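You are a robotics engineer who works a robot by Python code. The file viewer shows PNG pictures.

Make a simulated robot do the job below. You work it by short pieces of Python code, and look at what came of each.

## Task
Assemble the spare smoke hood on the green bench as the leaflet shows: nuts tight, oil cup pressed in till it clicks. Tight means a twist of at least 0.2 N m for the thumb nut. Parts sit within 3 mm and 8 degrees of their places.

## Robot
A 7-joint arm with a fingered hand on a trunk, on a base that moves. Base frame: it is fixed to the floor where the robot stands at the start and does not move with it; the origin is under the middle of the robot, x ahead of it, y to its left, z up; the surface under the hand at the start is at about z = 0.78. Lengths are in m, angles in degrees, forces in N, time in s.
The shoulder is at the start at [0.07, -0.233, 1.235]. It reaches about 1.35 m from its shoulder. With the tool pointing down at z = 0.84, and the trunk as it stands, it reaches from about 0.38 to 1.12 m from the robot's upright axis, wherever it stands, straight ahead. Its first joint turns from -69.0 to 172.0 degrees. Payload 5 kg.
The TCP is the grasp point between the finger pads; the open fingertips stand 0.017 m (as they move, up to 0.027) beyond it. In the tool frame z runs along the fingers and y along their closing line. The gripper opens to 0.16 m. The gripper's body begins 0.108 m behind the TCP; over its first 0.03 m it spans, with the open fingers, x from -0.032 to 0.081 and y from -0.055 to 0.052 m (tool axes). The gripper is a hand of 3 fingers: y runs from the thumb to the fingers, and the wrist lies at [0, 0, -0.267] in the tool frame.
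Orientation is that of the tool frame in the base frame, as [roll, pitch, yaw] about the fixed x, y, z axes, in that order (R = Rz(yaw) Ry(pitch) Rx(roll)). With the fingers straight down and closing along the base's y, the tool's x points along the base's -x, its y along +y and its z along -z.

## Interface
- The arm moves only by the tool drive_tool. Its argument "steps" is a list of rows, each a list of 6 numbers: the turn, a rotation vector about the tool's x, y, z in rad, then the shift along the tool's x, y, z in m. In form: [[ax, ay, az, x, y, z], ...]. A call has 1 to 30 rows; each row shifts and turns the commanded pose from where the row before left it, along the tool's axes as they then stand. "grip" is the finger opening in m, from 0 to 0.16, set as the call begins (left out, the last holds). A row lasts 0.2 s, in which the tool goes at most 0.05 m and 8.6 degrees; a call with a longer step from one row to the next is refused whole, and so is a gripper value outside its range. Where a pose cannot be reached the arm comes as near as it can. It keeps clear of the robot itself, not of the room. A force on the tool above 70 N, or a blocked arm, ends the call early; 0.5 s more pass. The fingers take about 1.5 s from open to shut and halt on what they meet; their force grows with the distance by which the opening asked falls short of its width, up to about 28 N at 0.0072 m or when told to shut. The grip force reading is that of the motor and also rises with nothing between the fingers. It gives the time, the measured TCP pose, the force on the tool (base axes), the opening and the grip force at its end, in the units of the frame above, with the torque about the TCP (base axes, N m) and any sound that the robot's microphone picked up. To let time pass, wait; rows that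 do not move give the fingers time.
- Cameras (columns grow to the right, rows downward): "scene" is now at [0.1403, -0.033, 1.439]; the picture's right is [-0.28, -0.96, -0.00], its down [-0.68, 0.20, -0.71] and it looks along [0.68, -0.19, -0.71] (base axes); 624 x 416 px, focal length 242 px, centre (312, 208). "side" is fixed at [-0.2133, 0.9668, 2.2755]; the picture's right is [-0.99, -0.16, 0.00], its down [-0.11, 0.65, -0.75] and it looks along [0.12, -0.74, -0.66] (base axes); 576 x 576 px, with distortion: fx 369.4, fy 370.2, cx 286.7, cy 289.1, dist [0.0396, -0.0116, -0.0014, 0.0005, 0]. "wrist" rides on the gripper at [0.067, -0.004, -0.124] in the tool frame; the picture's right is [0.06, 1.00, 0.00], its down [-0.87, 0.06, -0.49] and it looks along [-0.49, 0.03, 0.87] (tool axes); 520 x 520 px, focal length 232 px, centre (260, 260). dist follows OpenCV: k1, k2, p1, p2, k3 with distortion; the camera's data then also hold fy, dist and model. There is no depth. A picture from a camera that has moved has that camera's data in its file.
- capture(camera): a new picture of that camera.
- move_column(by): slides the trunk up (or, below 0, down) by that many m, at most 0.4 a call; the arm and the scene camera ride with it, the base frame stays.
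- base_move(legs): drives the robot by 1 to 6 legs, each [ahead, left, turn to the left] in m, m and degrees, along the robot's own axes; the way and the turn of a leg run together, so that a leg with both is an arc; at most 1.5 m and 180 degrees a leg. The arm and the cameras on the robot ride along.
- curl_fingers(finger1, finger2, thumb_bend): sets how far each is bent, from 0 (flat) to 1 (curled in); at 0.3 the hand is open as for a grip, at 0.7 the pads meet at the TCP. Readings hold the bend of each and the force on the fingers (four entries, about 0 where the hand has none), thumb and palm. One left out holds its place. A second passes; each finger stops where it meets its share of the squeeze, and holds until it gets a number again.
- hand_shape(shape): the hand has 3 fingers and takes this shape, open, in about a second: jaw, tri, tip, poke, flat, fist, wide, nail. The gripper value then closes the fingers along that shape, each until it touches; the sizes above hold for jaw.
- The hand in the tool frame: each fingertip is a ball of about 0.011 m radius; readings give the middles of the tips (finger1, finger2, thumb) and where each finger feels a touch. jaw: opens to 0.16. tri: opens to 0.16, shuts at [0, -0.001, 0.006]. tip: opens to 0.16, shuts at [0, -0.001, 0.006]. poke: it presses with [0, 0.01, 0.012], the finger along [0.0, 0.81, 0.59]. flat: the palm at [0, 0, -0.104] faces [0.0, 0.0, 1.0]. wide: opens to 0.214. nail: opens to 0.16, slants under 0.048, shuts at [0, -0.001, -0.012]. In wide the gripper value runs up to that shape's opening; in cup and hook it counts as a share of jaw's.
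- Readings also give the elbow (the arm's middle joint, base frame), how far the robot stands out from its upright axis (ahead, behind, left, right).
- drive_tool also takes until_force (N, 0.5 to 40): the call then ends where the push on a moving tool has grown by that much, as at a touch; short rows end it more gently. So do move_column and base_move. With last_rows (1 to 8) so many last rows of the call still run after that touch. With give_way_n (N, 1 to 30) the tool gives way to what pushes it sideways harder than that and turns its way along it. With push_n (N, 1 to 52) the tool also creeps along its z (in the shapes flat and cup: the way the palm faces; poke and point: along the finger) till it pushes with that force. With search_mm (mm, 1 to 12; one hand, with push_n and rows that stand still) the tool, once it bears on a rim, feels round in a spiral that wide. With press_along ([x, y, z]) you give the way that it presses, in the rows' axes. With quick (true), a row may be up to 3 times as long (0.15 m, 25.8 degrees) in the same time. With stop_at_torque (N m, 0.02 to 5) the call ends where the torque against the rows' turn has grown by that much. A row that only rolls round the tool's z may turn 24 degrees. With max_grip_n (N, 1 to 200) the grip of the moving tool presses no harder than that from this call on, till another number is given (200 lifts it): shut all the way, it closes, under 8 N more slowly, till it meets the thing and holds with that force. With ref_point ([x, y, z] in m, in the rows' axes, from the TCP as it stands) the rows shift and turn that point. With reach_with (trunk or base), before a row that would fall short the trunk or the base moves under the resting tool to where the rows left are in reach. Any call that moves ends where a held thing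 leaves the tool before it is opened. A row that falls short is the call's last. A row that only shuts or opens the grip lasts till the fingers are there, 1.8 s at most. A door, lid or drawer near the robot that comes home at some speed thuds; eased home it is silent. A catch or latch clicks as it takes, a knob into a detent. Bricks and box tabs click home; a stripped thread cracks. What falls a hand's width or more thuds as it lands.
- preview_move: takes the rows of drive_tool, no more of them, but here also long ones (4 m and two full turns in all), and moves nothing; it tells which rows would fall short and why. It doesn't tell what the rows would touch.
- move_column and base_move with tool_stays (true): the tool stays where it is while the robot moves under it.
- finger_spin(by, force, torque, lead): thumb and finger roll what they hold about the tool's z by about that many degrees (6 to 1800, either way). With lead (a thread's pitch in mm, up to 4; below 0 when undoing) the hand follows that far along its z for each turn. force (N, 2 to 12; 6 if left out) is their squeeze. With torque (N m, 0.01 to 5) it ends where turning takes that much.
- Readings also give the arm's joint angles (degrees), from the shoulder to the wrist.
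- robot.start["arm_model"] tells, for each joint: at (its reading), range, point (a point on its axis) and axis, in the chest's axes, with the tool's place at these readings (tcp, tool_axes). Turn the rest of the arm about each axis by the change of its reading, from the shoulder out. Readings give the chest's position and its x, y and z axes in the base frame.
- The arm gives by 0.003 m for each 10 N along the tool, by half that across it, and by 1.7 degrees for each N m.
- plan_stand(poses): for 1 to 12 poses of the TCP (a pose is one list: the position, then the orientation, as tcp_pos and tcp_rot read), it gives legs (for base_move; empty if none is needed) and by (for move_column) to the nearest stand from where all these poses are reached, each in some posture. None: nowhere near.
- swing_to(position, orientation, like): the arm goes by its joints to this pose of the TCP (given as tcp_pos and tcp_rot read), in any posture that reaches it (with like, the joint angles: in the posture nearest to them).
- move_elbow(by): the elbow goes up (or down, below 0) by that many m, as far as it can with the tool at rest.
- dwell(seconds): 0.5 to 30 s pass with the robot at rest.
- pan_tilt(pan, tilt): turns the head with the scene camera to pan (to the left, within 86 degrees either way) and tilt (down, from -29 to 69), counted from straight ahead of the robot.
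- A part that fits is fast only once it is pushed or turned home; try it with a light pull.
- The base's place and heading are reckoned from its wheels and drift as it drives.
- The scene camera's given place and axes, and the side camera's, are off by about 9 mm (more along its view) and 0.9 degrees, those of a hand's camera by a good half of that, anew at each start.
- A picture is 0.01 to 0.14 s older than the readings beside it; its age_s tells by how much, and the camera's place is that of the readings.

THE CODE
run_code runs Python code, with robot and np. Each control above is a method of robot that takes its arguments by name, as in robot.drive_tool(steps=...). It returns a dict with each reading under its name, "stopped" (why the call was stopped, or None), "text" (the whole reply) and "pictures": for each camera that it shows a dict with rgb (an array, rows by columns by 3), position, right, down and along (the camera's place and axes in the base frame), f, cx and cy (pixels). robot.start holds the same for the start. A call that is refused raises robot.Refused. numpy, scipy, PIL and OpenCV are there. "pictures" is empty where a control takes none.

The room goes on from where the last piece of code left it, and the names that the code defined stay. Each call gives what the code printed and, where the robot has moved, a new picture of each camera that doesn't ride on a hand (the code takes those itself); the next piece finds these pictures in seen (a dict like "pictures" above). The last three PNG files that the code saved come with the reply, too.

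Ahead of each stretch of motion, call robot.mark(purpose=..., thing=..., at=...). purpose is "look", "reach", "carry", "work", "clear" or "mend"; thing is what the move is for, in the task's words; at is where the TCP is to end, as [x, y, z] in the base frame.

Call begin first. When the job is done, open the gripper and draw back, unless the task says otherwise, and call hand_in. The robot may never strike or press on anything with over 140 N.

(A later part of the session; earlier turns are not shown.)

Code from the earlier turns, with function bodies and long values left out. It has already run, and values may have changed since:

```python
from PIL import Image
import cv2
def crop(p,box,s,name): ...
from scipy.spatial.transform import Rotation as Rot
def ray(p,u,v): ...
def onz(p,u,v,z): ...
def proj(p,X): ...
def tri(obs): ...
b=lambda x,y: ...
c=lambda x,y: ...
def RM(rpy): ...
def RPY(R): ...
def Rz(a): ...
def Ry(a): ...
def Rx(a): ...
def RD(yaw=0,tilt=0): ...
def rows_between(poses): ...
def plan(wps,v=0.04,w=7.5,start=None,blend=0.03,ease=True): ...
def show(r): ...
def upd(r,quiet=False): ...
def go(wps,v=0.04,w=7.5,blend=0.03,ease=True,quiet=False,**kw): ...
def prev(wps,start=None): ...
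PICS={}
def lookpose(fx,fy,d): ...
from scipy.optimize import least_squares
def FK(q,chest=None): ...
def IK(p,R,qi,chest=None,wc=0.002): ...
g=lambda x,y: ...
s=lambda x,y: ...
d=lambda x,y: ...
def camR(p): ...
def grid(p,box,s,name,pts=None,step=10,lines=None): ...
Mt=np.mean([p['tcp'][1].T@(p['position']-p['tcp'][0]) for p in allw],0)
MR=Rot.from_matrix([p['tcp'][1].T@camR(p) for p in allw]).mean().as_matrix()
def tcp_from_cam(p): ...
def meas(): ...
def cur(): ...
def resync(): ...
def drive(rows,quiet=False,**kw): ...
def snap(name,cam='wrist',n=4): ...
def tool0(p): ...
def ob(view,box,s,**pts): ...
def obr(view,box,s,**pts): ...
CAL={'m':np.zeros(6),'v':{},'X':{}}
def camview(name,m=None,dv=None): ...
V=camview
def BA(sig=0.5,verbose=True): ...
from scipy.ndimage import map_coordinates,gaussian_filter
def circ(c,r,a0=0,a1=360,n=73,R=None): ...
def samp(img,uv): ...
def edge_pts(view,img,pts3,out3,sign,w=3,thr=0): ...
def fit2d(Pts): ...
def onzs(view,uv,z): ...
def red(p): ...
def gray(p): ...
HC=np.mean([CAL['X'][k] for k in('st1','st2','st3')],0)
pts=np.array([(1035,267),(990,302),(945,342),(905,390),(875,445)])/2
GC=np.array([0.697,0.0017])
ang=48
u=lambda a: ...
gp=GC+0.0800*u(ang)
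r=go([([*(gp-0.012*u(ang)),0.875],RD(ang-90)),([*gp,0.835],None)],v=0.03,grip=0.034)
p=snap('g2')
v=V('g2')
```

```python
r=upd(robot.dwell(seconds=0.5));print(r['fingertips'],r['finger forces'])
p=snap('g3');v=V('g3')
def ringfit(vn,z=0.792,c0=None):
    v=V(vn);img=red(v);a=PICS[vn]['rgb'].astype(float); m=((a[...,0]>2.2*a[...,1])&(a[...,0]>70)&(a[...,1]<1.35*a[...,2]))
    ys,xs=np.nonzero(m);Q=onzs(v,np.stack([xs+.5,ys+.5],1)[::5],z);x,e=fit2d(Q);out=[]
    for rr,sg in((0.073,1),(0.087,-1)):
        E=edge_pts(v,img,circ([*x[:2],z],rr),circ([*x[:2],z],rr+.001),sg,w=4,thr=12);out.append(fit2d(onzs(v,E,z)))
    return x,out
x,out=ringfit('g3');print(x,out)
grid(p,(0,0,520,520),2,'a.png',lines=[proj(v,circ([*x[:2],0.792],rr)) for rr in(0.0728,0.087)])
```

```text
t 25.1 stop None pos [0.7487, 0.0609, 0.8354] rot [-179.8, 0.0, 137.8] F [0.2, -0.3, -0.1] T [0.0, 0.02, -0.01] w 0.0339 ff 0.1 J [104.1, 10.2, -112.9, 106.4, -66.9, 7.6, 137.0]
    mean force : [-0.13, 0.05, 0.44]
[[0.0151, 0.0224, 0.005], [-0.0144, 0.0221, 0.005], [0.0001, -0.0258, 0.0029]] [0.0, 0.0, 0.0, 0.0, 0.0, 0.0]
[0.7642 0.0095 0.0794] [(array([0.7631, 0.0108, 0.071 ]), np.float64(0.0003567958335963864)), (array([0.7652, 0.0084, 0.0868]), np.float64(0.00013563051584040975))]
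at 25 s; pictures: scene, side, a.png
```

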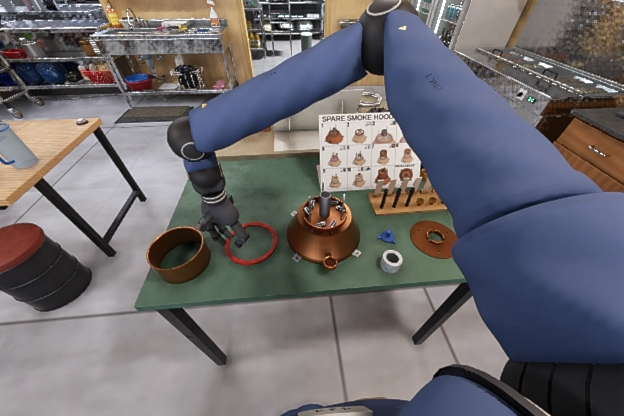

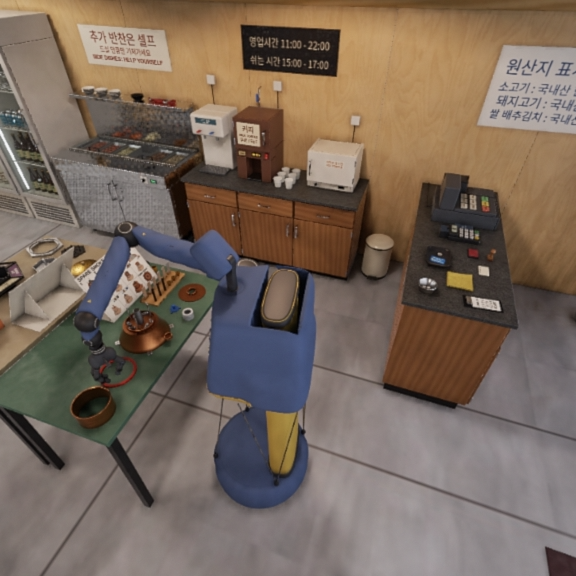

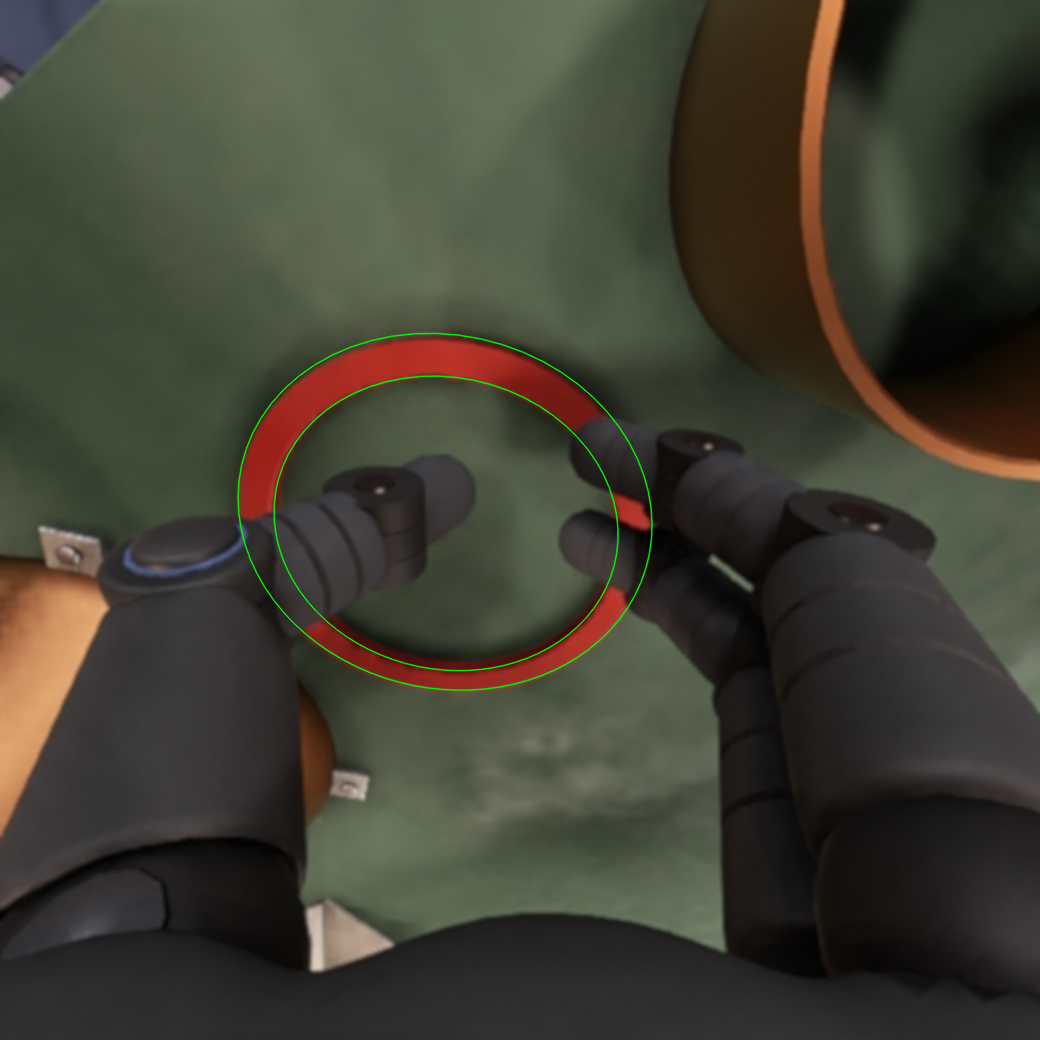

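```python
def side_by(*ims,name='a.png'):
    h=max(i.shape[0] for i in ims);Image.fromarray(np.hstack([np.pad(i,((0,h-i.shape[0]),(0,0),(0,0))) for i in ims])).save(name)
X=CAL['X']
side_by(grid(p,(10,250,60,300),10,None,pts=proj(v,[X['tB1'],X['tB2']])),grid(p,(150,370,200,420),10,None,pts=proj(v,[X['tD1'],X['tD2']])))
def toolcam(m=None):
    m=CAL['m'] if m is None else m
    Rc=Rot.from_rotvec(m[3:]).as_matrix()@MR
    return dict(position=Mt+m[:3],right=Rc[:,0],down=Rc[:,1],along=Rc[:,2],f=232.3,cx=260.,cy=260.)
def onx(u_,v_,x):
    o,d=ray(toolcam(),u_,v_);return o+d*(x-o[0])/d[0]
for x in (0.028,0.032): print('f1 dist',onx(351,221.5,x),'mid',onx(429,258.5,x))
for x in (0.013,0.018): print('th dist',onx(188,243.5,x),'mid',onx(90,272.5,x))
print(proj(toolcam(),np.array(r['fingertips']))*2)
```

```text
f1 dist [ 0.028   0.0442 -0.0159] mid [ 0.028   0.0601 -0.0523]
f1 dist [ 0.032   0.039  -0.0281] mid [ 0.032   0.0531 -0.0604]
th dist [ 0.013  -0.036  -0.0205] mid [ 0.013  -0.065  -0.0506]
th dist [ 0.018  -0.0328 -0.0308] mid [ 0.018 -0.059 -0.058]
[[595.0419 455.7798]
 [581.3712 539.6975]
 [433.4848 494.6737]]
at 25 s; pictures: a.png
```

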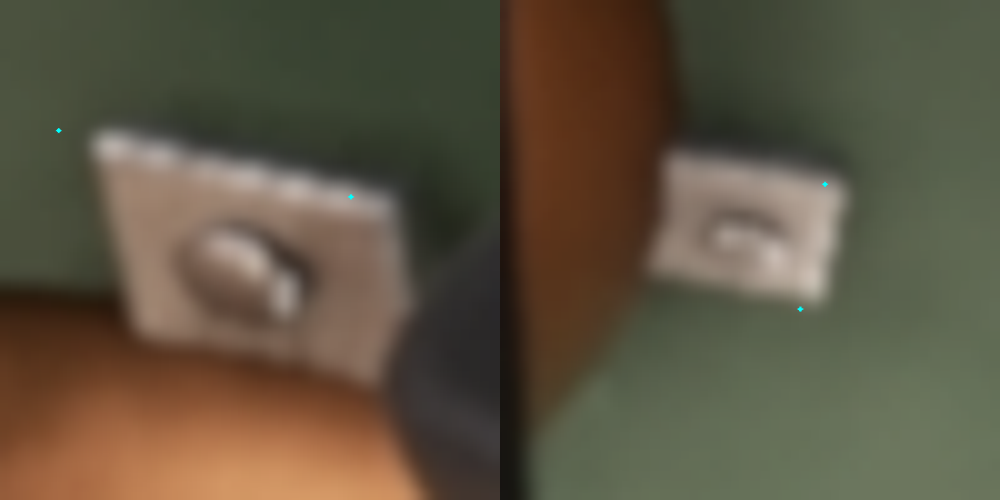

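```python
ob('g3',(10,250),10,tB1=(90,132),tB2=(397,200));ob('g3',(150,370),10,tD1=(350,178),tD2=(326,305))
BA()
print({k:CAL['X'][k] for k in('post','st1','st2','st3','tB1','tD1')})
print(ringfit('g3'))
for nm,tipA,tipB,dA,dB,mA,mB in(('th',[0,-0.0915,0.0042],[0,-0.0258,0.0029],(183,477),(376,487),(125,555),(180,545)),('f1',[0.015,0.0904,0.0058],[0.015,0.0224,0.005],(897,467),(702,443),(975,543),(858,517))):
  for dx in (0.010,0.013,0.016,0.019):
    x=tipA[0]+dx
    a1,a2=onx(dA[0]/2,dA[1]/2,x),onx(dB[0]/2,dB[1]/2,x);m1,m2=onx(mA[0]/2,mA[1]/2,x),onx(mB[0]/2,mB[1]/2,x)
    L=lambda a,b:round(float(np.linalg.norm((np.array(a)-b)[1:])),4)
    print(nm,x,a1[1:],a2[1:],m1[1:],m2[1:],L(tipA,a1),L(tipB,a2),L(a1,m1),L(a2,m2))
side_by(grid(PICS['s3'],(295,95,380,180),7,None),grid(dict(seen['scene']),(185,180,270,265),7,None))
```

```text
mount mm [-4.5196 -1.4213 -0.6196] +- [1.7333 1.6347 1.7397] deg [-0.0726  0.3434 -0.1409] +- [0.1289 0.1664 0.111 ]
g1 rms 0.16 [0.4 0.2 0. ] [ 0.01 -0.01  0.03] []
g3 rms 0.23 [-0.1 -0.1  0.1] [-0.01 -0.01 -0.01] []
h1 rms 0.23 [ 0.3 -0.5 -0.4] [-0.03 -0.04 -0.02] []
h2 rms 0.2 [-0.6  0.   0.4] [-0.01  0.06 -0.02] []
w1 rms 0.35 [-0.2  0.4 -0.2] [0.05 0.02 0.  ] []
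w2 rms 0.2 [-0.  -0.5  0.2] [-0.04  0.01  0.03] []
w3 rms 0.15 [ 0.3  0.4 -0.1] [ 0.01 -0.01  0.02] []
{'post': array([ 0.7441, -0.2438,  0.9653]), 'st1': array([ 0.7074, -0.2881,  0.9867]), 'st2': array([ 0.7252, -0.1895,  0.9865]), 'st3': array([ 0.8026, -0.2548,  0.9851]), 'tB1': array([ 0.6488, -0.1272,  0.7877]), 'tD1': array([ 0.8598, -0.1478,  0.7871])}
(array([0.7655, 0.006 , 0.0797]), [(array([0.7642, 0.0075, 0.071 ]), np.float64(0.00038143927074103107)), (array([0.7665, 0.0049, 0.0871]), np.float64(0.00017528788940671114))])
th 0.01 [-0.0844 -0.0211] [-0.0375 -0.0205] [-0.074  -0.0548] [-0.0667 -0.0506] 0.0263 0.0262 0.0352 0.0419
th 0.013 [-0.0798 -0.0272] [-0.0356 -0.0267] [-0.07   -0.0589] [-0.0631 -0.055 ] 0.0335 0.0312 0.0332 0.0395
th 0.016 [-0.0752 -0.0333] [-0.0337 -0.0328] [-0.0659 -0.0631] [-0.0595 -0.0594] 0.0409 0.0366 0.0311 0.037
th 0.019 [-0.0705 -0.0394] [-0.0318 -0.0389] [-0.0619 -0.0672] [-0.0559 -0.0638] 0.0484 0.0423 0.0291 0.0346
f1 0.025 [ 0.0865 -0.0246] [ 0.043  -0.0159] [ 0.0745 -0.0596] [ 0.059  -0.0522] 0.0307 0.0293 0.0369 0.0398
f1 0.027999999999999997 [ 0.079 -0.033] [ 0.0391 -0.0249] [ 0.068 -0.065] [ 0.0538 -0.0583] 0.0404 0.0342 0.0339 0.0365
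f1 0.031 [ 0.0715 -0.0413] [ 0.0351 -0.0339] [ 0.0615 -0.0705] [ 0.0485 -0.0644] 0.0507 0.041 0.0309 0.0332
f1 0.034 [ 0.064  -0.0496] [ 0.0312 -0.043 ] [ 0.055  -0.0759] [ 0.0433 -0.0704] 0.0614 0.0488 0.0278 0.03
at 25 s; pictures: a.png
```

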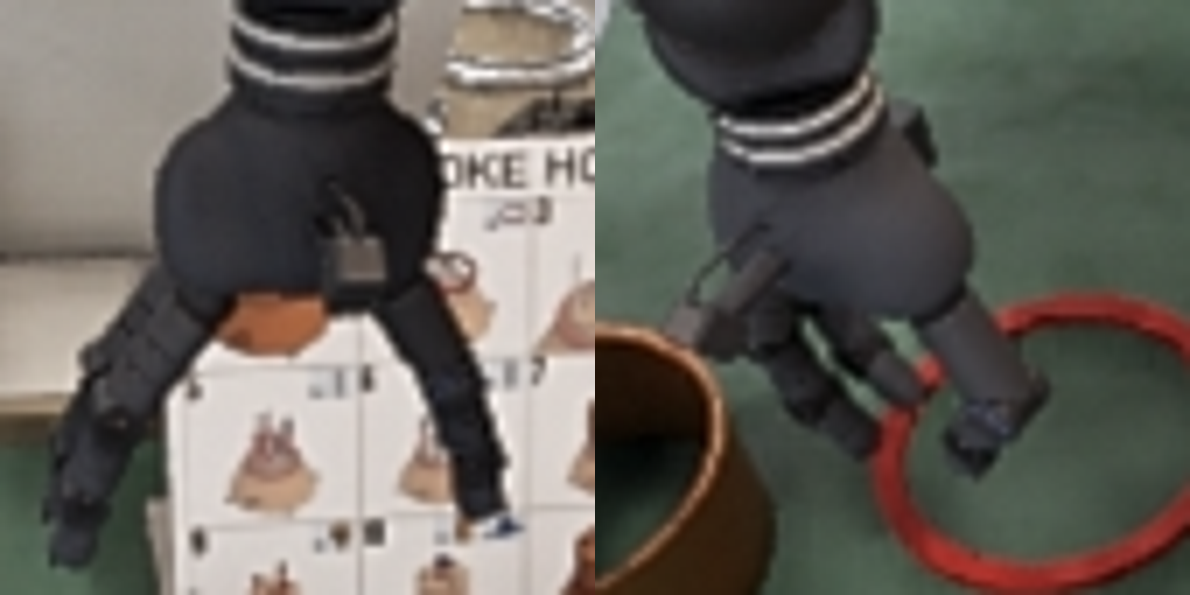

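```python
GC=np.array([0.7662,0.0052])
robot.mark(purpose='reach',thing='gasket',at=[*map(float,GC),0.795])
r=go([([*GC,0.83],None)],v=0.02,grip=0.12)
r=upd(robot.hand_shape(shape='wide'));print(r['fingertips'],r['bend'])
r=go([([*GC,0.815],None)],v=0.004,grip=0.186);print(r['fingertips'],r['bend'])
p=snap('g4');v=V('g4');print(ringfit('g4'))
grid(p,(0,0,520,520),2,'a.png',lines=[proj(v,circ([*GC,0.792],rr)) for rr in(0.0728,0.087)],pts=proj(toolcam(),np.array(r['fingertips'])))
```

```text
t 26.5 stop None pos [0.7646, 0.0057, 0.8297] rot [-179.8, -0.1, 137.8] F [0.2, 0.9, -0.5] T [0.03, -0.01, 0.01] w 0.1175 ff 0.0 J [104.6, 15.3, -114.7, 108.0, -66.3, 7.1, 133.1]
    joints allow a turn about the tool's z of : [40.0, -310.0]
   meas-cmd mm [-1.6  0.5 -0.3] [-0.08  0.21 -0.2 ]
t 27.4 stop None pos [0.7645, 0.0059, 0.8298] rot [-179.8, 0.0, 137.8] F [-0.5, -0.2, -0.7] T [0.0, 0.0, 0.0] w 0.2098 ff 0.0 J [104.6, 15.3, -114.7, 108.0, -66.3, 7.1, 133.2]
[[0.015, 0.1167, -0.0108], [-0.0147, 0.1174, -0.0114], [-0.0003, -0.1173, -0.0137]] [0.09, 0.09, 0.0]
t 29.0 stop None pos [0.7638, 0.0035, 0.8139] rot [-179.8, 0.0, 137.8] F [-0.3, 0.1, -0.1] T [0.01, 0.03, 0.01] w 0.183 ff 0.1 J [103.4, 15.2, -115.2, 107.7, -65.9, 5.9, 132.9]
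    joints allow a turn about the tool's z of : [40.0, -310.0]
   meas-cmd mm [-2.4 -1.7 -1.1] [-0.15  0.13 -0.2 ]
[[0.015, 0.1038, -0.0019], [-0.0144, 0.1027, -0.0021], [0.0, -0.1047, -0.0032]] [0.2, 0.2, 0.15]
(array([0.7657, 0.0055, 0.0796]), [(array([0.7647, 0.0065, 0.0711]), np.float64(0.00029409896089271914)), (array([0.7665, 0.0045, 0.0867]), np.float64(8.324618046798293e-05))])
at 29 s; pictures: scene, side, a.png
```

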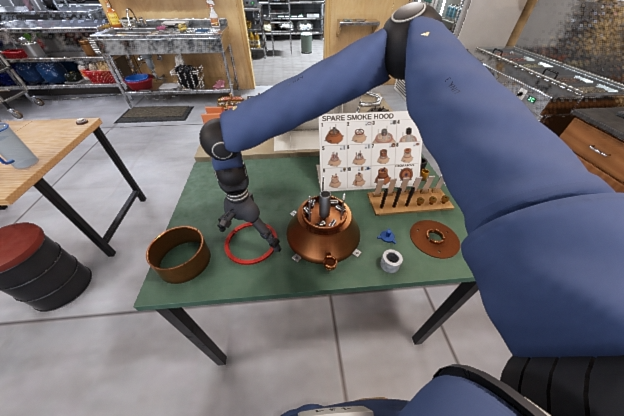

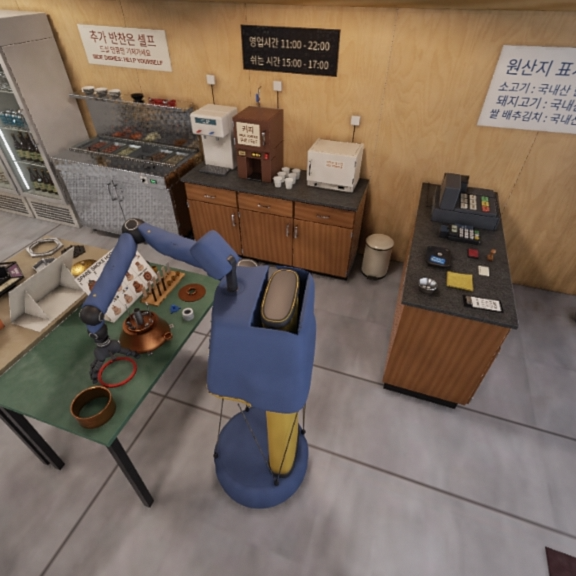

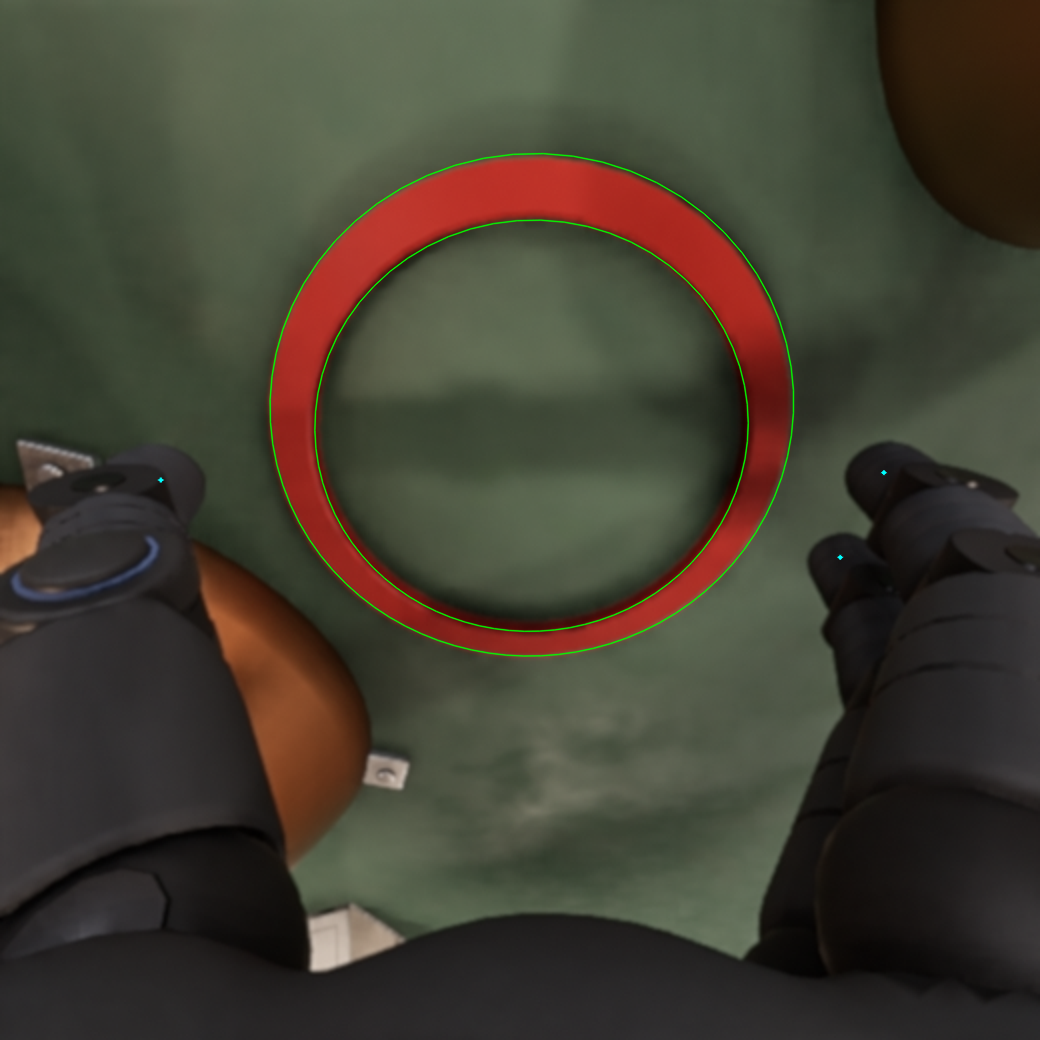

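```python
def est(p=None):
    if p is None:
        q=robot.capture(camera='wrist')['pictures']['wrist']; a=tcp_from_cam(q); b_=meas()
        return (a[0]+b_[0])/2,Rot.from_matrix([a[1],b_[1]]).mean().as_matrix()
    return V(p)['tool']
def off(): return est()[0]-cur()[0]
o=off();print(o)
r=go([(np.array([*GC,0.805])-o,None),(np.array([*GC,0.784])-o,None)],v=0.003,ease=False,blend=0,until_force=2);print(r['text'])
```

```text
[-0.0028 -0.0014 -0.001 ]
t 31.9 stop stopped in row 11: the force on the tool changed by as much as was asked; the commanded pose now lies on the row's line, as far along as the tool got pos [0.7672, 0.007, 0.7892] rot [-179.9, 0.0, 137.8] F [-0.6, -0.2, 0.6] T [0.04, -0.07, 0.0] w 0.1829 ff 0.1 J [101.7, 14.5, -116.3, 106.3, -64.7, 4.4, 132.2]
    touch : [[0.0149, 0.103, 0.0084], [-0.0148, 0.1028, 0.0083], None]
    joints allow a turn about the tool's z of : [40.0, -310.0]
    stopped in row 11 : the force on the tool changed by as much as was asked; the commanded pose now lies on the row's line, as far along as the tool got
time_s: 31.9
tcp_pos: [0.7672, 0.007, 0.7892]
tcp_rot: [-179.9, 0.0, 137.8]
wrist_force: [-0.6, -0.2, 0.6]
wrist_torque: [0.04, -0.07, 0.0]
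grip_width: 0.1829
finger_force: 0.1
shape: wide
bend: [0.2, 0.2, 0.15]
finger forces: [0.4, 0.6, 0.1, 0.1, 0.3, 0.1]
fingertips: [[0.015, 0.1038, -0.0019], [-0.0144, 0.1027, -0.0021], [0.0, -0.1047, -0.0032]]
touch: [[0.0149, 0.103, 0.0084], [-0.0148, 0.1028, 0.0083], -]
joint angles: [101.7, 14.5, -116.3, 106.3, -64.7, 4.4, 132.2]
elbow: [0.7046, -0.3737, 1.3323]
joints allow a turn about the tool's z of: [40.0, -310.0]
trunk travel left (down, up): [-0.626, 0.314]
robot x, y, heading: [0.0931, -0.0289, -0.1]
stands out: [0.774, 0.28, 0.28, 0.428]
chest position: [0.0961, -0.0347, 1.236]
chest axes: [[1.0, -0.0017, -0.0048], [0.0017, 1.0, 0.0022], [0.0048, -0.0022, 1.0]]
head pan, tilt: [-16.0, 44.9]
stopped in row 11: the force on the tool changed by as much as was asked; the commanded pose now lies on the row's line, as far along as the tool got
at 32 s; pictures: scene, side
```

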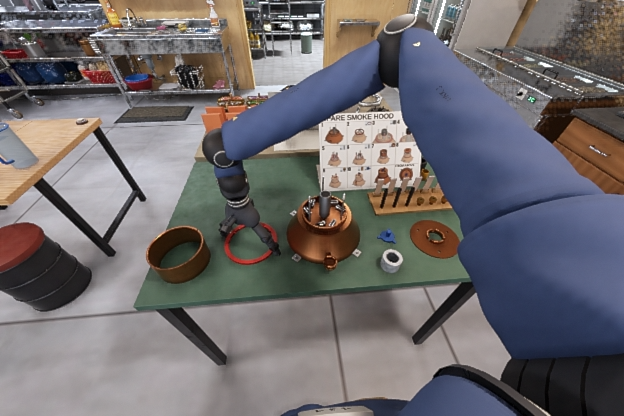

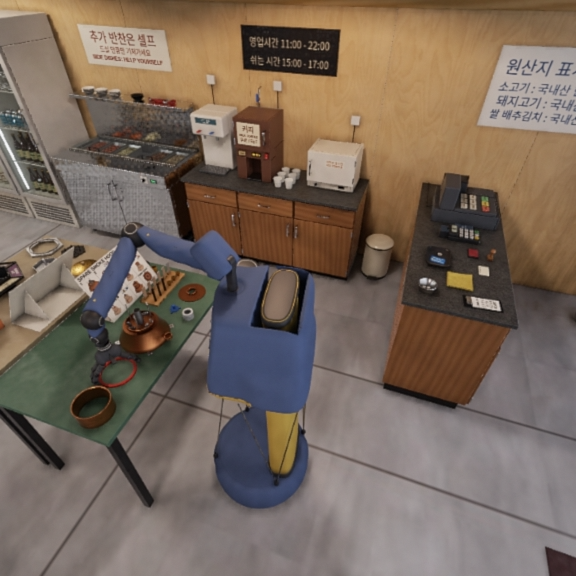

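```python
ZT=0.781
Z=[0,0,0,0,0,0]
def tz(d): return [0,0,0,0,0,float(d)]
r=drive([tz(-0.0032)],quiet=True)
r=drive([Z,Z,Z,Z],grip=0.15,max_grip_n=12);print(r['fingertips'],r.get('touch'),r['finger forces'])
p=snap('g5');print(ringfit('g5'),V('g5')['tool'][0])
robot.mark(purpose='carry',thing='gasket',at=[0.7445,-0.244,0.89])
r=drive([tz(-0.005),tz(-0.012),tz(-0.02),tz(-0.02)]);print(r['fingertips'],r.get('touch'),r['finger forces'])
p=snap('g6');side_by(grid(PICS['g5'],(0,0,520,400),1.5,None),grid(PICS['g6'],(0,0,520,400),1.5,None))
```

```text
t 34.1 stop None pos [0.7687, 0.007, 0.7929] rot [-179.9, 0.0, 137.8] F [-0.1, 1.5, 4.4] T [0.04, -0.06, -0.05] w 0.1669 ff 11.4 J [102.0, 14.6, -116.1, 106.3, -64.9, 4.7, 132.2]
    mean force : [0.27, 0.53, 2.86]
    touch : [[0.0136, 0.0869, 0.0069], [-0.0152, 0.0864, 0.0061], [-0.001, -0.0867, 0.0052]]
    joints allow a turn about the tool's z of : [40.0, -310.0]
   meas-cmd mm [ 1.5 -0.   0.5] [0. 0. 0.]
[[0.0158, 0.0937, 0.0042], [-0.0153, 0.0937, 0.0037], [0.0, -0.096, 0.0024]] [[0.0136, 0.0869, 0.0069], [-0.0152, 0.0864, 0.0061], [-0.001, -0.0867, 0.0052]] [5.5, 5.8, 0.0, 0.0, 9.3, 0.0]
(array([0.7676, 0.008 , 0.0791]), [(array([0.7685, 0.0074, 0.0729]), np.float64(0.00012800803535827077)), (array([0.7689, 0.0071, 0.0865]), np.float64(7.80451503241339e-05))]) [0.7678 0.0072 0.7932]
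t 36.1 stop None pos [0.7663, 0.0075, 0.8514] rot [-179.8, 0.0, 137.8] F [-0.4, 0.1, -1.5] T [0.02, 0.01, 0.01] w 0.1649 ff 12.2 J [105.8, 15.6, -113.5, 108.2, -67.4, 8.6, 133.2]
    touch : [[0.0139, 0.0845, 0.0047], [-0.0144, 0.0848, 0.0056], [-0.0005, -0.0871, 0.0068]]
    joints allow a turn about the tool's z of : [40.0, -310.0]
   meas-cmd mm [-1.   0.4  2. ] [-0.07  0.07 -0.  ]
[[0.0149, 0.094, 0.0054], [-0.0153, 0.0937, 0.0037], [0.0, -0.0949, 0.0031]] [[0.0139, 0.0845, 0.0047], [-0.0144, 0.0848, 0.0056], [-0.0005, -0.0871, 0.0068]] [4.8, 4.9, 0.0, 0.0, 9.2, 0.0]
at 36 s; pictures: scene, side, a.png
```

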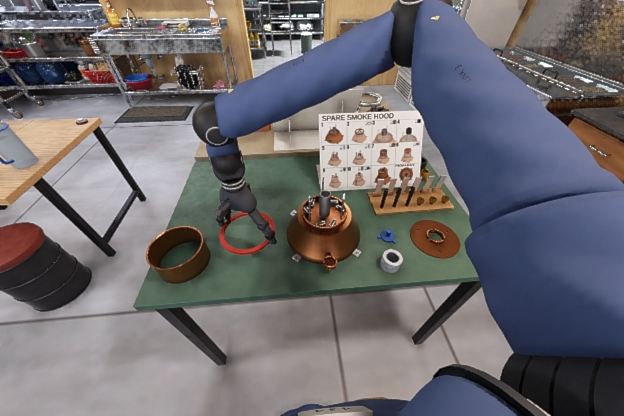

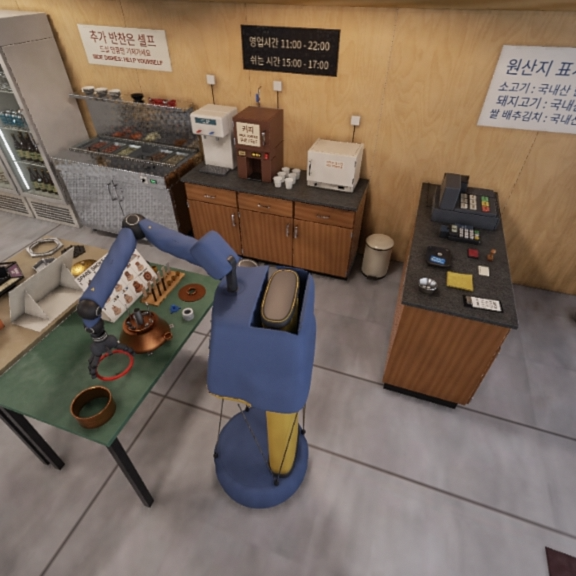

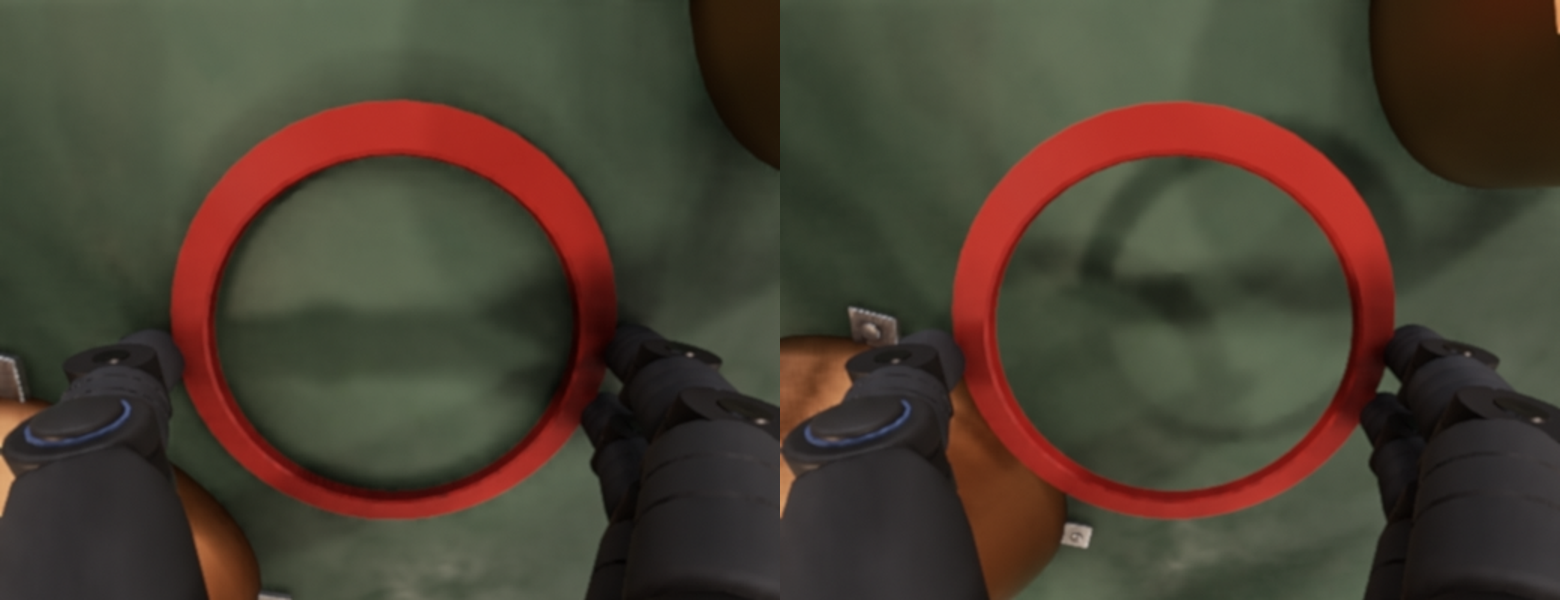

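```python
HC=np.array([0.7447,-0.2440])
r=go([([0.764,-0.005,0.96],RD(-34)),([0.757,-0.075,1.03],RD(-27)),([*HC,1.022],RD(-18.3))],v=0.035)
p=snap('h3');v=V('h3');X=CAL['X'];print(v['tool'][0])
ks=[k for k in X]
grid(p,(90,50,430,390),3.5,'a.png',pts=proj(v,[X[k] for k in ks]))
```

```text
t 39.2 stop None pos [0.7449, -0.2449, 1.0184] rot [179.9, -0.2, 161.7] F [0.4, -0.3, -0.6] T [0.02, -0.01, -0.01] w 0.1614 ff 11.7 J [126.6, 40.2, -120.3, 120.5, -71.7, 20.6, 94.5]
    touch : [[0.0142, 0.0866, 0.0049], [-0.0141, 0.0865, 0.0049], [-0.0017, -0.0862, 0.0073]]
    joints allow a turn about the tool's z of : [80.0, -270.0]
   meas-cmd mm [ 0.2 -0.9 -3.6] [ 0.16  0.16 -0.  ]
[ 0.7453 -0.2445  1.0188]
at 39 s; pictures: scene, side, a.png
```

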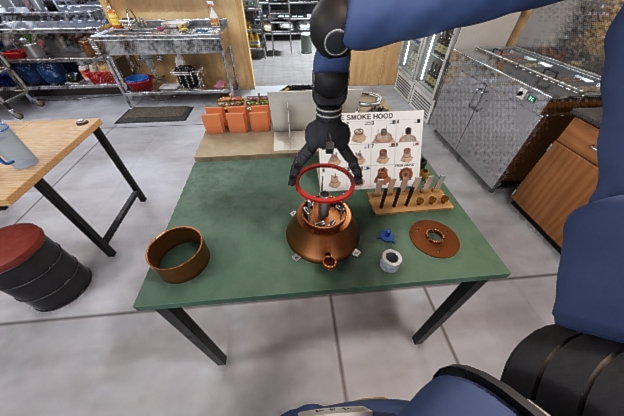

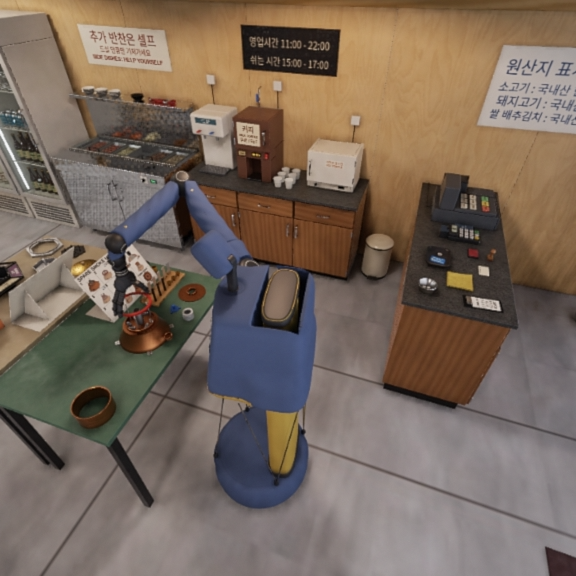

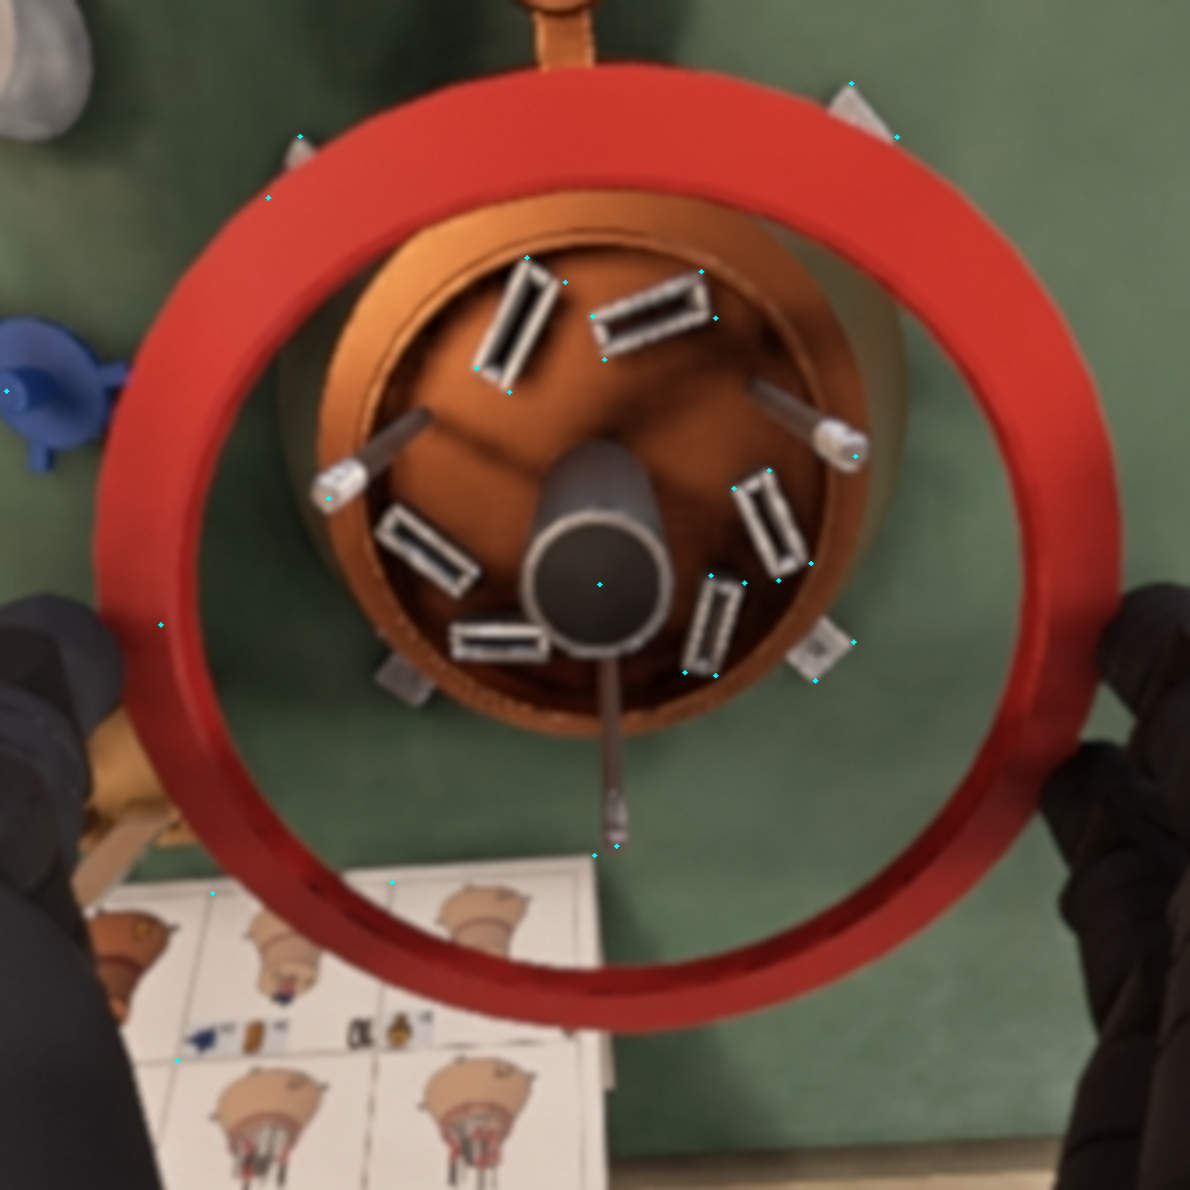

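```python
ob('h3',(90,50),3.5,st1=(329,497),st2=(853,454),post=(598,584),tD1=(854,643),tD2=(816,682),BL=(595,856),tB1=(851,83),
 s1a=(527,257),s1b=(561,281),s1c=(508,391),s1d=(473,370),s2a=(591,319),s2b=(701,272),s2c=(714,316),s2d=(605,357),s3a=(733,485),s3b=(768,468),s3c=(809,564),s3d=(775,581),s4a=(713,575),s4b=(745,583),s4c=(714,677),s4d=(683,671),
 s5a=(450,621),s5d=(449,659),s6a=(398,503),s6b=(482,570),s6c=(461,599),s6d=(374,536))
ob('h1',(190,0),5,s5a=(295,820),s5d=(288,882),s6a=(252,590),s6b=(362,729),s6c=(322,772),s6d=(212,632))
o=off();print(o)
r=go([(np.array([*HC,0.96])-o,None)],v=0.025)
r=go([(np.array([*HC,0.915])-o,None)],v=0.005,ease=False,until_force=3)
p=snap('h4');v=V('h4');print(v['tool'][0],r['fingertips'])
grid(p,(60,30,460,430),3,'a.png',lines=[proj(v,circ([*HC,0.895],0.072))],pts=proj(v,[X[k] for k in ks]))
```

```text
[ 0.0006 -0.0005 -0.0032]
t 40.5 stop None pos [0.7454, -0.2456, 0.9613] rot [180.0, -0.1, 161.6] F [-1.1, 0.3, -0.9] T [-0.02, 0.05, -0.02] w 0.1614 ff 11.6 J [122.5, 39.9, -122.6, 120.9, -68.7, 15.5, 95.2]
    touch : [[0.0145, 0.0858, 0.0051], [-0.0135, 0.0859, 0.0053], [-0.0015, -0.086, 0.0066]]
    joints allow a turn about the tool's z of : [80.0, -270.0]
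   meas-cmd mm [ 1.3 -2.1 -1.9] [ 0.03  0.09 -0.1 ]
t 42.7 stop None pos [0.7472, -0.2454, 0.917] rot [-179.9, -0.2, 161.5] F [0.1, -0.4, -0.6] T [0.01, -0.02, -0.03] w 0.1614 ff 11.6 J [119.1, 39.5, -123.9, 120.7, -66.7, 11.7, 95.3]
    touch : [[0.0143, 0.086, 0.0055], [-0.0142, 0.0859, 0.0049], [-0.0009, -0.0857, 0.0064]]
    joints allow a turn about the tool's z of : [80.0, -270.0]
   meas-cmd mm [ 3.1 -1.9 -1.2] [-0.03  0.22 -0.2 ]
[ 0.746  -0.2453  0.917 ] [[0.0149, 0.094, 0.0054], [-0.0153, 0.0937, 0.0037], [0.0004, -0.0935, 0.0037]]
at 43 s; pictures: scene, side, a.png
```

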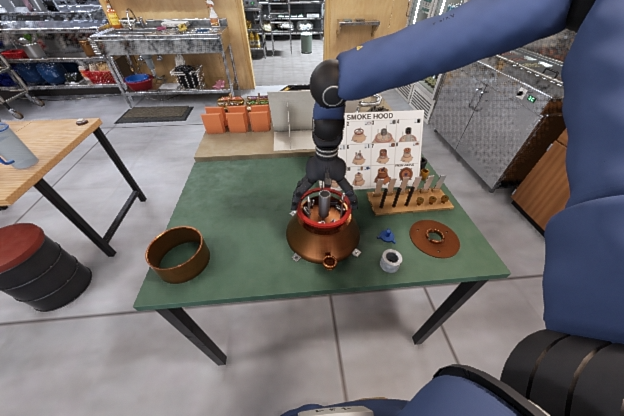

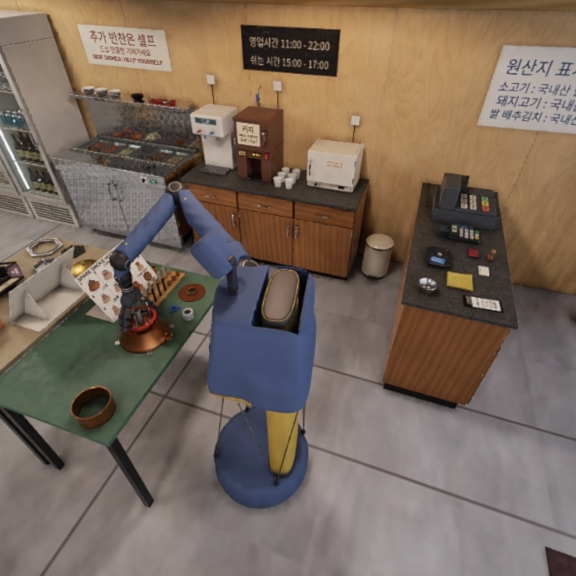

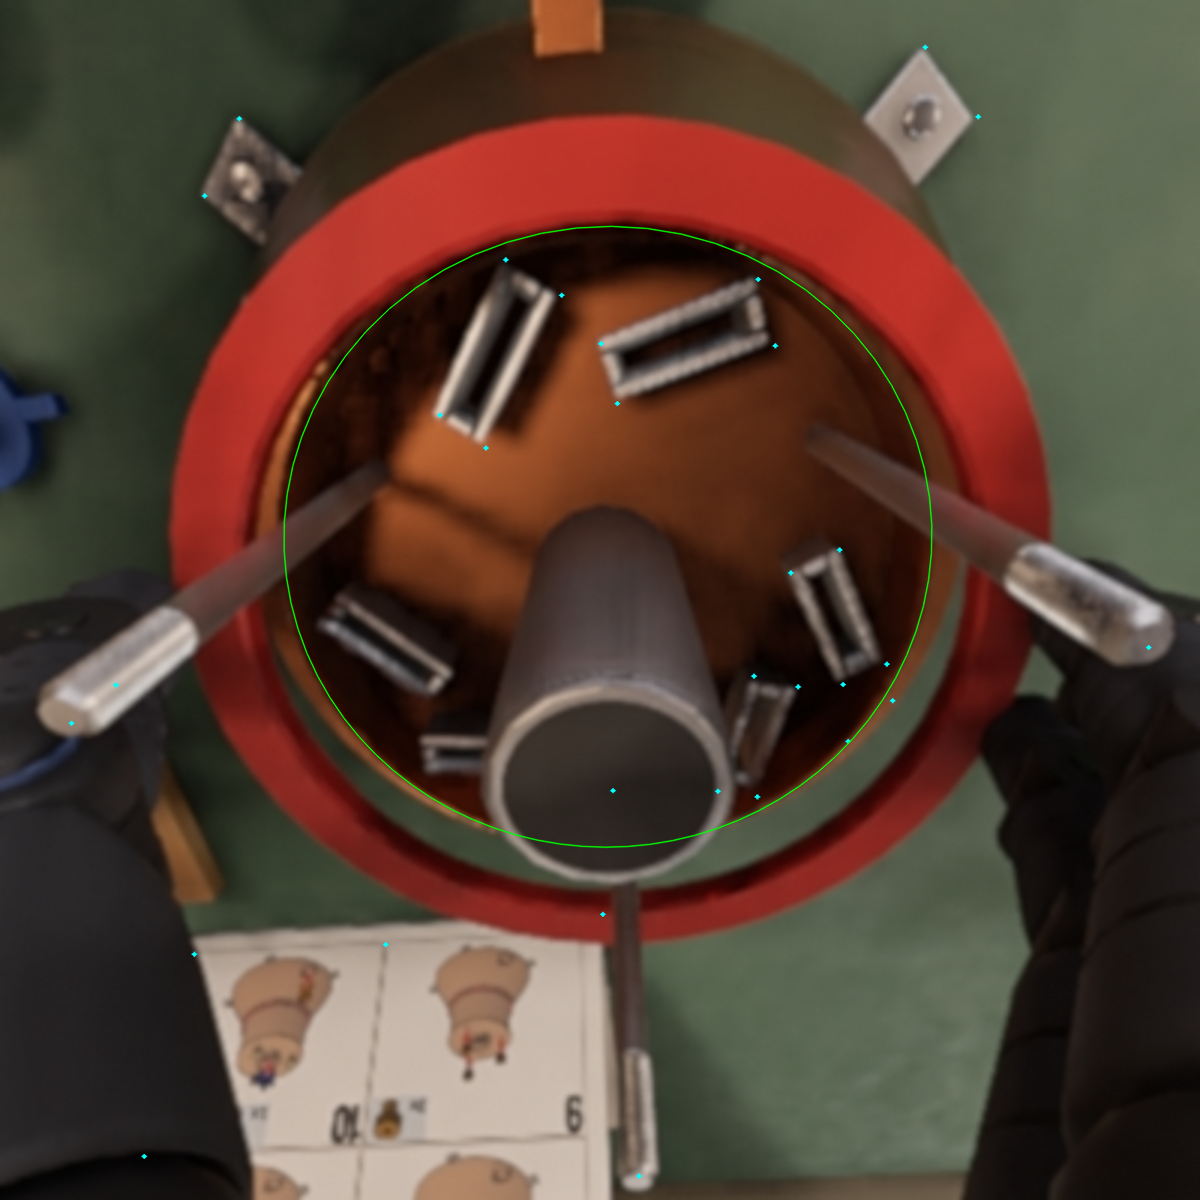

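```python
ob('h4',(60,30),3,st1=(66,712),st2=(1143,638),st3=(638,1179),s1a=(504,262),s1b=(557,293),s1c=(483,443),s1d=(434,414),s2a=(597,347),s2b=(755,279),s2c=(773,341),s2d=(617,400),
 s3a=(789,568),s3b=(835,549),s3c=(881,661),s3d=(841,681),s6c=(433,698),s6d=(318,627),s6b=(454,671),s5a=(420,735),s5d=(423,772),tA1=(238,119),tA2=(203,196),tB1=(923,48),tB2=(974,117),gb1=(385,944))
BA();X=CAL['X']
HC=np.mean([X[k] for k in('st1','st2','st3')],0);print(HC,X['post'],[X[k] for k in('st1','st2','st3')]);HC=HC[:2]
v=V('h4');print(v['tool'][0])
def fit3(edges,x0,fixr=None):
    # edges: list of (view,uv array); horizontal circle x,y,z,r
    def f(x):
        rr=x[3] if fixr is None else fixr
        return np.concatenate([np.linalg.norm(onzs(vv,E,x[2])[:,:2]-x[:2],axis=1)-rr for vv,E in edges]+[[1e-6*(x[3]-x0[3])]])
    s=least_squares(f,x0,loss='soft_l1',f_scale=0.0003,x_scale=1e-3);return s.x,np.median(np.abs(s.fun))
E=[(V(n),edge_pts(V(n),gray(PICS[n]),circ(X['post'],0.0155),circ(X['post'],0.017),1,w=3,thr=5)) for n in('h1','h2','h3','h4')]
print('post inner',fit3(E,[*X['post'],0.0155]))
E=[(V(n),edge_pts(V(n),gray(PICS[n]),circ(X['post'],0.018),circ(X['post'],0.019),-1,w=3,thr=5)) for n in('h1','h2','h3','h4')]
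print('post outer',fit3(E,[*X['post'],0.018]))
c=v['tool'][0]+[0,0,-0.004]
E=edge_pts(v,red(v),circ(c,0.0872),circ(c,0.089),-1,w=5,thr=10)
print('ring',fit3([(v,E)],[*c,0.0872],fixr=0.0872))
```

```text
mount mm [-4.4105 -1.3671 -0.3171] +- [1.477  1.523  1.4953] deg [-0.014   0.3994 -0.1554] +- [0.1157 0.1447 0.0969]
g1 rms 0.17 [0.3 0.2 0. ] [ 0.01 -0.01  0.03] []
g3 rms 0.25 [-0.2 -0.1  0.1] [-0.01 -0.01 -0.02] []
h1 rms 0.29 [ 0.2 -0.6 -0.4] [-0.04 -0.08 -0.01] []
h2 rms 0.28 [-0.8  0.   0.4] [-0.02  0.02 -0.01] []
h3 rms 0.39 [ 0.1  0.1 -0.3] [ 0.    0.   -0.01] []
h4 rms 0.25 [0.3 0.1 0.2] [ 0.02  0.08 -0.01] []
w1 rms 0.37 [-0.2  0.4 -0.1] [0.06 0.01 0.  ] []
w2 rms 0.21 [-0.1 -0.5  0.2] [-0.04  0.01  0.02] []
w3 rms 0.15 [ 0.3  0.3 -0.1] [ 0.01 -0.01  0.02] []
[ 0.7445 -0.2442  0.9857] [ 0.7437 -0.244   0.9647] [array([ 0.7068, -0.2884,  0.9859]), array([ 0.7247, -0.1896,  0.9858]), array([ 0.802 , -0.2547,  0.9855])]
[ 0.7462 -0.2451  0.9172]
post inner (array([ 0.7443, -0.2442,  0.9653,  0.0147]), np.float64(0.0001313088617793251))
post outer (array([ 0.7446, -0.2442,  0.9644,  0.0174]), np.float64(0.00017728749351711252))
ring (array([ 0.7477, -0.2441,  0.9127,  0.0872]), np.float64(0.00015830170275542288))
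at 43 s; pictures: none, as the robot has not moved
```

```python
def rel(d,R=None): return (cur()[0]+np.array(d,float),R)
r=go([rel([-0.0032,0,-0.003]),rel([-0.0034,0.0002,-0.036])],v=0.003,ease=False,blend=0,until_force=3);print(r['finger forces'])
p=snap('h5');v=V('h5');print(v['tool'][0])
grid(p,(60,30,460,430),3,'a.png',lines=[proj(v,circ([*HC,0.895],0.072))])
```

```text
t 45.6 stop stopped in row 12: the force on the tool changed by as much as was asked; the commanded pose now lies on the row's line, as far along as the tool got pos [0.7415, -0.2442, 0.8912] rot [-179.8, -0.1, 162.1] F [0.7, 0.8, 1.0] T [-0.13, 0.01, -0.01] w 0.1614 ff 12.1 J [116.8, 39.4, -124.2, 120.8, -66.1, 9.3, 95.0]
    touch : [[0.0139, 0.0854, 0.0057], [-0.0138, 0.0852, 0.0051], [-0.0007, -0.0864, 0.008]]
    joints allow a turn about the tool's z of : [80.0, -270.0]
    stopped in row 12 : the force on the tool changed by as much as was asked; the commanded pose now lies on the row's line, as far along as the tool got
[4.6, 5.5, 0.1, 0.1, 9.0, 0.0]
[ 0.7421 -0.2441  0.8916]
at 46 s; pictures: scene, side, a.png
```

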